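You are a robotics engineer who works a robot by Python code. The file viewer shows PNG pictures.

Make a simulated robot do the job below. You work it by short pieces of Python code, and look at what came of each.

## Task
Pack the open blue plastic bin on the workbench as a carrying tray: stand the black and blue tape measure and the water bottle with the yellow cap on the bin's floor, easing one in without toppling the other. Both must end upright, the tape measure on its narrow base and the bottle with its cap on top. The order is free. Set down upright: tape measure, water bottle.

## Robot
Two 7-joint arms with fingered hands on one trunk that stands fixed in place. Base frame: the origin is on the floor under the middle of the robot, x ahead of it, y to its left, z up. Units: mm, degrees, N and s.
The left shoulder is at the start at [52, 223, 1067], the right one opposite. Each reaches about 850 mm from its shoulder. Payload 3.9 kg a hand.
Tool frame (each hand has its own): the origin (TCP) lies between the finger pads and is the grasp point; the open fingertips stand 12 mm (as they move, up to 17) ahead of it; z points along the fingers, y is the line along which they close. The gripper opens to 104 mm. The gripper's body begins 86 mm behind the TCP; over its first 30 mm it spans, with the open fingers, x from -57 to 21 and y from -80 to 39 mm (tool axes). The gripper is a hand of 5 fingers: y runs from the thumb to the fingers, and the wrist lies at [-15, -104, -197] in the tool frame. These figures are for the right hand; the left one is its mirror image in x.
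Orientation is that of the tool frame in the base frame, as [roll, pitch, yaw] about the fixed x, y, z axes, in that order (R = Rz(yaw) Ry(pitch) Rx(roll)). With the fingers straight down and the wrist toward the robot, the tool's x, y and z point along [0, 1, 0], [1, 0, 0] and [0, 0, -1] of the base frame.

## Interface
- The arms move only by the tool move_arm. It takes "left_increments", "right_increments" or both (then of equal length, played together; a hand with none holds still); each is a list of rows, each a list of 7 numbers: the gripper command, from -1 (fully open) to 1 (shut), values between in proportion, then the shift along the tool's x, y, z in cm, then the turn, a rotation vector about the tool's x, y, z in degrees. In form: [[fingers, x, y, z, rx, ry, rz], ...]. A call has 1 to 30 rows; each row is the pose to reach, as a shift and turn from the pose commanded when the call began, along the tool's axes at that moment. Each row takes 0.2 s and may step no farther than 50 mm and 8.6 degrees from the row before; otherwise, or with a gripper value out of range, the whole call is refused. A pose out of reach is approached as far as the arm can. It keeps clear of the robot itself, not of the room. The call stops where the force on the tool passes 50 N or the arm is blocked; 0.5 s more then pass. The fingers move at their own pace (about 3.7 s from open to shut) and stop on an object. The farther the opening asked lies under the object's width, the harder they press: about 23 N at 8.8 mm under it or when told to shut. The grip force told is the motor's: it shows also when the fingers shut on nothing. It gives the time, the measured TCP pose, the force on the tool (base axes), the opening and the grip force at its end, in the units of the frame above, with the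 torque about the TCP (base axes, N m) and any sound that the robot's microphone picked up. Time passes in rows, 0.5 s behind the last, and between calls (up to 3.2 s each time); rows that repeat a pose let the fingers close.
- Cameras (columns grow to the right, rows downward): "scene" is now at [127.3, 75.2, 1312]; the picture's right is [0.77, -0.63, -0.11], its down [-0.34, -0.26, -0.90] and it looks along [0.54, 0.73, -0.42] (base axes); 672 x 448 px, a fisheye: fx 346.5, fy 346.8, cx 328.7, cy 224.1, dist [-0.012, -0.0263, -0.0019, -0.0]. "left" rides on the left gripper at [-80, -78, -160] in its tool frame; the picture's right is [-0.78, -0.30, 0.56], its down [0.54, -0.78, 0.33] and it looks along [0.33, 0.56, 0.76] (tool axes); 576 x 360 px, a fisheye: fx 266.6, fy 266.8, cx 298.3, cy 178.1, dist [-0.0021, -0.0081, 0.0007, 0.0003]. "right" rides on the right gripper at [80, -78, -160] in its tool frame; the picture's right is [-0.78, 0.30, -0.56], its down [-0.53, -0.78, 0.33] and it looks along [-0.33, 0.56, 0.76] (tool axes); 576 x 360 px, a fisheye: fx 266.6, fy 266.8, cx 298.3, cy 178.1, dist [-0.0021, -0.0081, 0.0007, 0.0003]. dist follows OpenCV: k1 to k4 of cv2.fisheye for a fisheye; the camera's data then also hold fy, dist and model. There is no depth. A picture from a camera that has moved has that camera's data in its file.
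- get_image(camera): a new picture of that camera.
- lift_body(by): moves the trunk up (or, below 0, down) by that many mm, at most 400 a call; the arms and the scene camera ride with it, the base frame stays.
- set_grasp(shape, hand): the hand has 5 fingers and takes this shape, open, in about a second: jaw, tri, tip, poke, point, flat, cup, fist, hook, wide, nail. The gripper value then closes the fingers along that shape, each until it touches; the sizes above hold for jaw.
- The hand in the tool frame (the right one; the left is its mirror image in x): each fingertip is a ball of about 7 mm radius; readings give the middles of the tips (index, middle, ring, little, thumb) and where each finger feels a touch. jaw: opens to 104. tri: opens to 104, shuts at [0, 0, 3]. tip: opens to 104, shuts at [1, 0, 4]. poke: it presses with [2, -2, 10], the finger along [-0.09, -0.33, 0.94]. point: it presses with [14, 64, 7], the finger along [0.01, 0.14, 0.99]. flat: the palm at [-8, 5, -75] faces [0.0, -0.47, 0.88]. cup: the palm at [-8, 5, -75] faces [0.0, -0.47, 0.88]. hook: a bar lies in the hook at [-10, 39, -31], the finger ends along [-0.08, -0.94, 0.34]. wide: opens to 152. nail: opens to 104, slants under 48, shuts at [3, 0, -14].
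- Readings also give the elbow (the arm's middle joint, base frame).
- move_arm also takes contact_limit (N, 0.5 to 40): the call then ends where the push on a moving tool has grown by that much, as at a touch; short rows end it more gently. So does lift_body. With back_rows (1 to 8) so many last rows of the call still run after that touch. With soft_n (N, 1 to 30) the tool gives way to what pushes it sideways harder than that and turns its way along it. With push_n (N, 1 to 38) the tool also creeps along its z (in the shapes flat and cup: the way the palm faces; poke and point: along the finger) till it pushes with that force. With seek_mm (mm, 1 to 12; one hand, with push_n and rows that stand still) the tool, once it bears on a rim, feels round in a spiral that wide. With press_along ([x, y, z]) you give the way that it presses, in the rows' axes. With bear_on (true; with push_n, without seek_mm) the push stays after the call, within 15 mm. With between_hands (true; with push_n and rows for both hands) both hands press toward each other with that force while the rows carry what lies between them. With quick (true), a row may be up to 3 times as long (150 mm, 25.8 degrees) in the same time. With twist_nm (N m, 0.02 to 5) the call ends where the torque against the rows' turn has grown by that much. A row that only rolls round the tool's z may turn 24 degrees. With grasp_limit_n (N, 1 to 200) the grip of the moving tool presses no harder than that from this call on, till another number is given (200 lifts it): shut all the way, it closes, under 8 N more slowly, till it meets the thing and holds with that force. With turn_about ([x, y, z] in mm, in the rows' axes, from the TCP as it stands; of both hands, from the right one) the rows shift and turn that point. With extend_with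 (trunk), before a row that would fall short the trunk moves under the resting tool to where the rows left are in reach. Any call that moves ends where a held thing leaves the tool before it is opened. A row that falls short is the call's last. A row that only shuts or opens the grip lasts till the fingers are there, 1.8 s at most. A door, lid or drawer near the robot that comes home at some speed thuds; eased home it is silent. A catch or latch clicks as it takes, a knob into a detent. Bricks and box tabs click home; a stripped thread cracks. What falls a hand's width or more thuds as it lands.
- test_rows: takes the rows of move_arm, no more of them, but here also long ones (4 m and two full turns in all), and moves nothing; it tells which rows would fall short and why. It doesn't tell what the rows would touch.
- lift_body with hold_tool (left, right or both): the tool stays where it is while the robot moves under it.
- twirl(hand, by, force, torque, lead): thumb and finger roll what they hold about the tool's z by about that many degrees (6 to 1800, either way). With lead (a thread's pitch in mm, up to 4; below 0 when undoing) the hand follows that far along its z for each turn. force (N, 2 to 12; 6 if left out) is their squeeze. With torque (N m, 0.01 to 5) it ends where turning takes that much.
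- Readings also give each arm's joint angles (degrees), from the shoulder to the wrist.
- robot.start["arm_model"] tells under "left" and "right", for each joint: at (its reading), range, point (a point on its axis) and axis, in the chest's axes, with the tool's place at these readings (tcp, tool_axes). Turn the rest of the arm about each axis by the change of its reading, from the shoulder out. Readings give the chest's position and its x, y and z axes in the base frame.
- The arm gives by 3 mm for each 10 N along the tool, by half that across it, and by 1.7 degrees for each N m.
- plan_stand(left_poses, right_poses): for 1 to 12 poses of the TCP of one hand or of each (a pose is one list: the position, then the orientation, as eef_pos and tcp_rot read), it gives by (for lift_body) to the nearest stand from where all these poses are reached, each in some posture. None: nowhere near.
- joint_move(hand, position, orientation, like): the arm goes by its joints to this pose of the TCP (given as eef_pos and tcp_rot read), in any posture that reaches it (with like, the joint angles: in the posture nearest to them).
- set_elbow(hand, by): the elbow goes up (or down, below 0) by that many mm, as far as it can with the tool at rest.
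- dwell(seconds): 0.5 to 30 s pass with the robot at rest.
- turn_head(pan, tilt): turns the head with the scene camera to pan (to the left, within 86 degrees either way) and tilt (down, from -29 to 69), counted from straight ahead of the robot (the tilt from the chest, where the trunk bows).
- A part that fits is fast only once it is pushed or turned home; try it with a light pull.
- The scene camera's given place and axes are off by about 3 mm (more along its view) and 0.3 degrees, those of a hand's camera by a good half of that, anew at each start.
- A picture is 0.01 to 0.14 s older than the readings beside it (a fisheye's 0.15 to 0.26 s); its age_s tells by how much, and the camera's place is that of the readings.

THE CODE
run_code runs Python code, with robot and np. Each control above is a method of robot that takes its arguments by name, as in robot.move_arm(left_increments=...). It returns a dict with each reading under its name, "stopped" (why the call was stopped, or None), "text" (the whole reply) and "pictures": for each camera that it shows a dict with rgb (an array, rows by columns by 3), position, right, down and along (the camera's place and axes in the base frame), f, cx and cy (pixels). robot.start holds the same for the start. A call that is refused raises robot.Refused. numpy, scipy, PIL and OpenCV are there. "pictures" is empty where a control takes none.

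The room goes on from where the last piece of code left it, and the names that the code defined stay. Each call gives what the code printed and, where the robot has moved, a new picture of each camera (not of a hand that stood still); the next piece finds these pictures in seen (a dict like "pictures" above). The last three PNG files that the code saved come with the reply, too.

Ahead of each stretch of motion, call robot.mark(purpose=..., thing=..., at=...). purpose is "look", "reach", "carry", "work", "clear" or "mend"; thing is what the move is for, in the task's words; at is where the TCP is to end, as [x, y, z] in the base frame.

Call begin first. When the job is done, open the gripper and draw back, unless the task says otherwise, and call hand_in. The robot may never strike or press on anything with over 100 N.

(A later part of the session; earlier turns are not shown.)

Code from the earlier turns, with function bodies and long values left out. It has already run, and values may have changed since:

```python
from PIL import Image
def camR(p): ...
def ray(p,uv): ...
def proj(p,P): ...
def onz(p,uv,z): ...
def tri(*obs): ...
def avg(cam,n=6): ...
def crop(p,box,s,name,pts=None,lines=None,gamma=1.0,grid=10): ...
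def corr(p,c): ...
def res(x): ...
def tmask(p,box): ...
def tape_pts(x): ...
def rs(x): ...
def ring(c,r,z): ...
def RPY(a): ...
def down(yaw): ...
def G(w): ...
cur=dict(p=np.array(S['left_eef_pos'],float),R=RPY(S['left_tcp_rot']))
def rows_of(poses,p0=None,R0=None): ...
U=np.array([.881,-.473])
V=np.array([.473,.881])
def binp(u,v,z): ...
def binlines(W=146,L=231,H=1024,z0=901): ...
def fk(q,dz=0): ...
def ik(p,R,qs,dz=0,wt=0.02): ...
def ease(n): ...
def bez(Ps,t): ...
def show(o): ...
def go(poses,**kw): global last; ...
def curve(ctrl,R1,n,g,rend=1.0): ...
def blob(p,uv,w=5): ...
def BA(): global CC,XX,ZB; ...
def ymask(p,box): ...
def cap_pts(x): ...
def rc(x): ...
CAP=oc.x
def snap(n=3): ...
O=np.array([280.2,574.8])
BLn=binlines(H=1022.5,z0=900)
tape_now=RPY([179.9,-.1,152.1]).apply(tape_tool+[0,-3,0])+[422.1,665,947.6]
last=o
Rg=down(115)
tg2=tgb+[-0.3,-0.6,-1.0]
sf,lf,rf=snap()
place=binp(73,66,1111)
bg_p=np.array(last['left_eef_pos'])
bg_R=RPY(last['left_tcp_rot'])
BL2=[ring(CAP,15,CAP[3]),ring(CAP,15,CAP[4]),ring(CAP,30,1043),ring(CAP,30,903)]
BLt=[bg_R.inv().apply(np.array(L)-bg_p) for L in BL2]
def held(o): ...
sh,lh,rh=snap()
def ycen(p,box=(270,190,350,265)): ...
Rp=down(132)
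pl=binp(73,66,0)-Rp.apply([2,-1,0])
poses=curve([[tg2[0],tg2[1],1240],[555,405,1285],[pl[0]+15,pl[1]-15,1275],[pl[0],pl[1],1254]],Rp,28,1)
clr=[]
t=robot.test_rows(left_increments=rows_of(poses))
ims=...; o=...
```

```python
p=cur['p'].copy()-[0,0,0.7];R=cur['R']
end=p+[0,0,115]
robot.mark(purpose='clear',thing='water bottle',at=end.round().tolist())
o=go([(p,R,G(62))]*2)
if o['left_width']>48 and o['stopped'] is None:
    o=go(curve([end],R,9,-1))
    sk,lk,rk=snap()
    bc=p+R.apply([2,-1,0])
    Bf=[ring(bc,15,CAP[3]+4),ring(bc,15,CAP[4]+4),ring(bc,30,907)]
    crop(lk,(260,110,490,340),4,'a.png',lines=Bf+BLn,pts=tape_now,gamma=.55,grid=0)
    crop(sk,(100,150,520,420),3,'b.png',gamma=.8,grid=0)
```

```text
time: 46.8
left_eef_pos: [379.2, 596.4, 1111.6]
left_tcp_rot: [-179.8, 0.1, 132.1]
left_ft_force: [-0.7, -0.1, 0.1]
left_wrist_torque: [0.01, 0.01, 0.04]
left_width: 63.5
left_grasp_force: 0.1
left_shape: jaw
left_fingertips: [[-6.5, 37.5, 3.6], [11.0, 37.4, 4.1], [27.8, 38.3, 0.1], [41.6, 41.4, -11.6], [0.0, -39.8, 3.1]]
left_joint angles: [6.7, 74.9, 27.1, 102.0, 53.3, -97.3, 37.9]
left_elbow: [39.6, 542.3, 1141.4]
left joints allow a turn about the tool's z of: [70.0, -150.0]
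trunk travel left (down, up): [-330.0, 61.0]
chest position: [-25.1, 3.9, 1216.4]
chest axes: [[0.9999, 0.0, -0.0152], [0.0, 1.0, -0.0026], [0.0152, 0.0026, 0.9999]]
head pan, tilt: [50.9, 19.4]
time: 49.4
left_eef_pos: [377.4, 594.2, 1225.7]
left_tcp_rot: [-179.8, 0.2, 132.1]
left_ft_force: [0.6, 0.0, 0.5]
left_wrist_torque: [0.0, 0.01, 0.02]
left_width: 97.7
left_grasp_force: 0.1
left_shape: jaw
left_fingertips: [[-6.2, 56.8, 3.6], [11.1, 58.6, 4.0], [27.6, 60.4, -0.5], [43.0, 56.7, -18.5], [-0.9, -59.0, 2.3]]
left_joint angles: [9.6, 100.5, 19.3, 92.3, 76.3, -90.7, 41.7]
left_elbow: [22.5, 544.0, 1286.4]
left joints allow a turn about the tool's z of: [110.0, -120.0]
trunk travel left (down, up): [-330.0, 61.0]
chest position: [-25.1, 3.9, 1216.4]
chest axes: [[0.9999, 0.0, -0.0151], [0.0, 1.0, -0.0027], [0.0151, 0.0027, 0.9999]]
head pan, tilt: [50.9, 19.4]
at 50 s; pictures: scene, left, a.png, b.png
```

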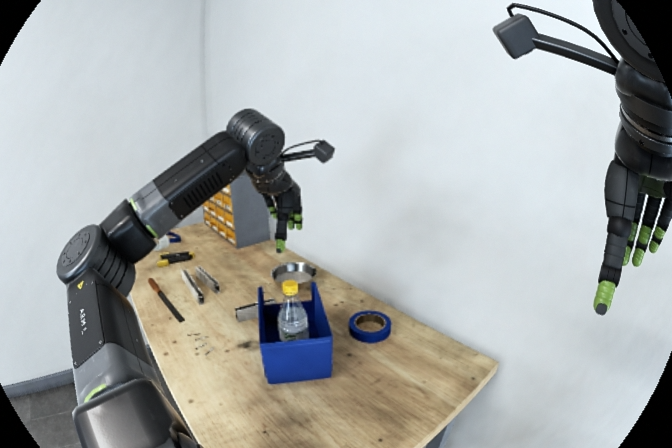

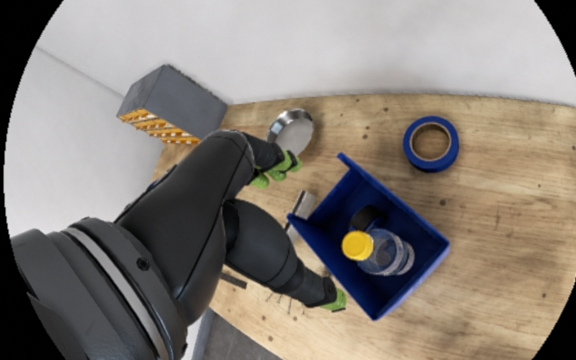

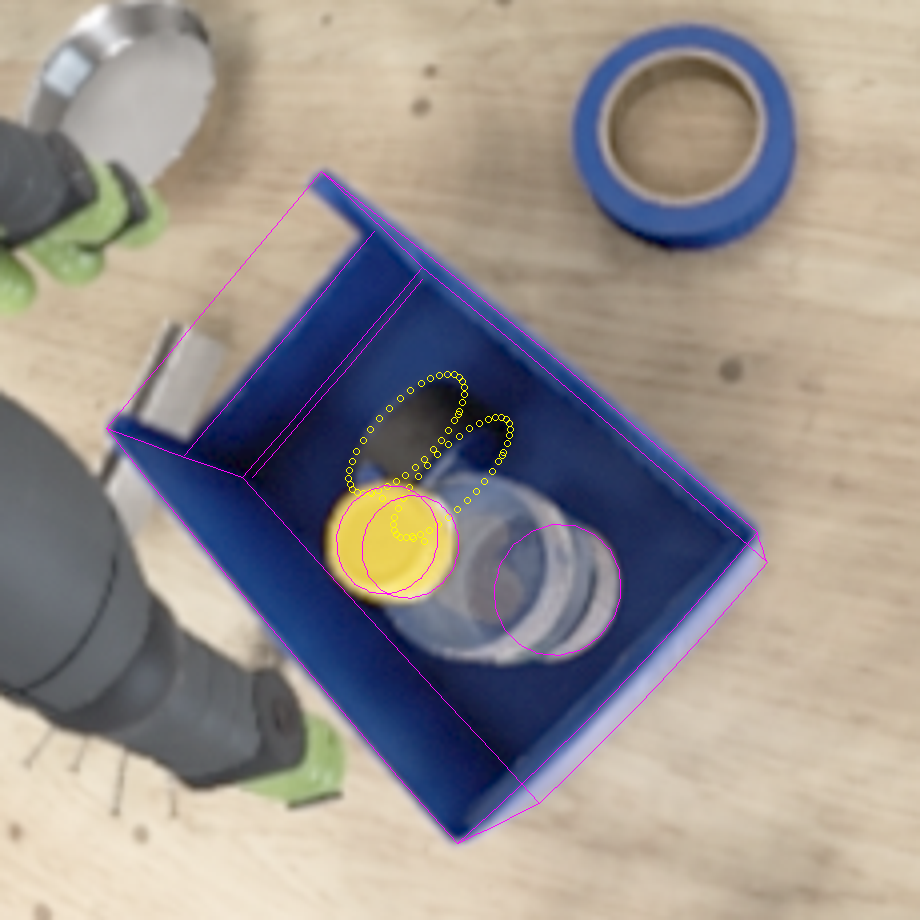

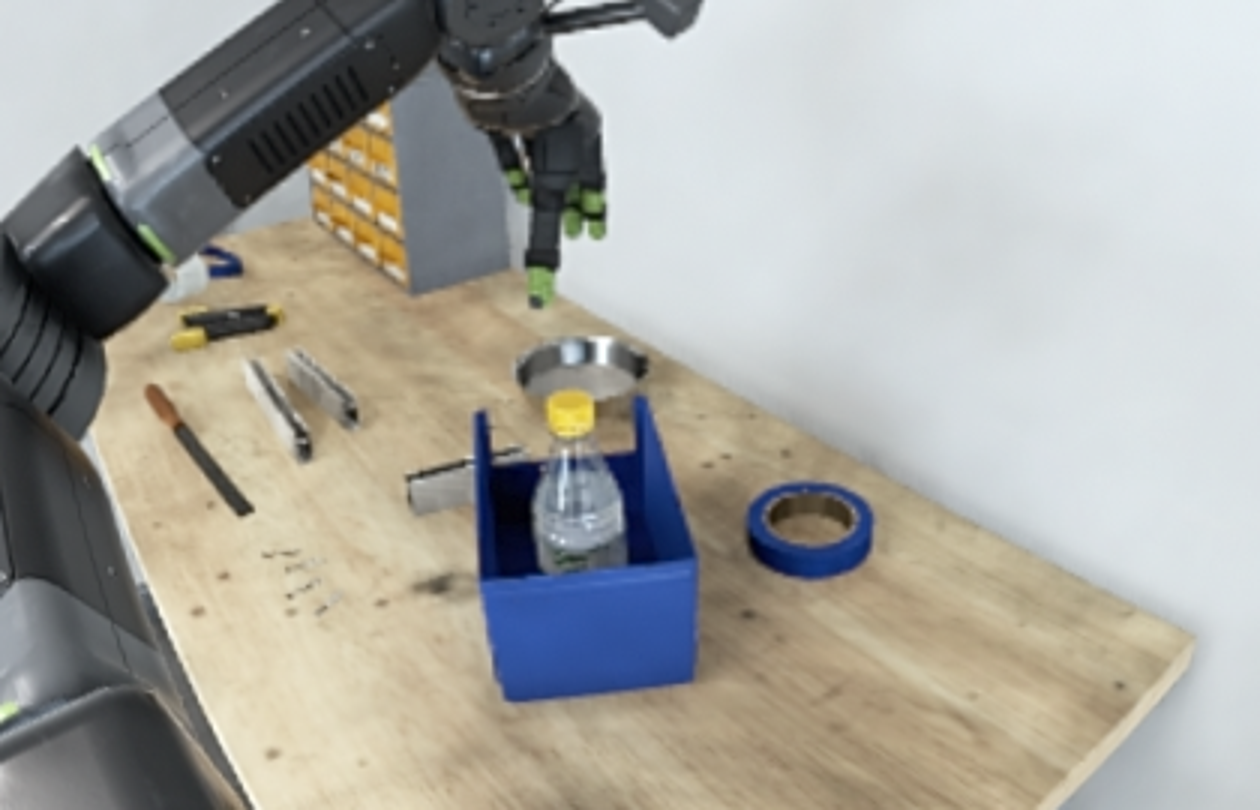

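Request:
hand_in()

```text
Handed in.
```

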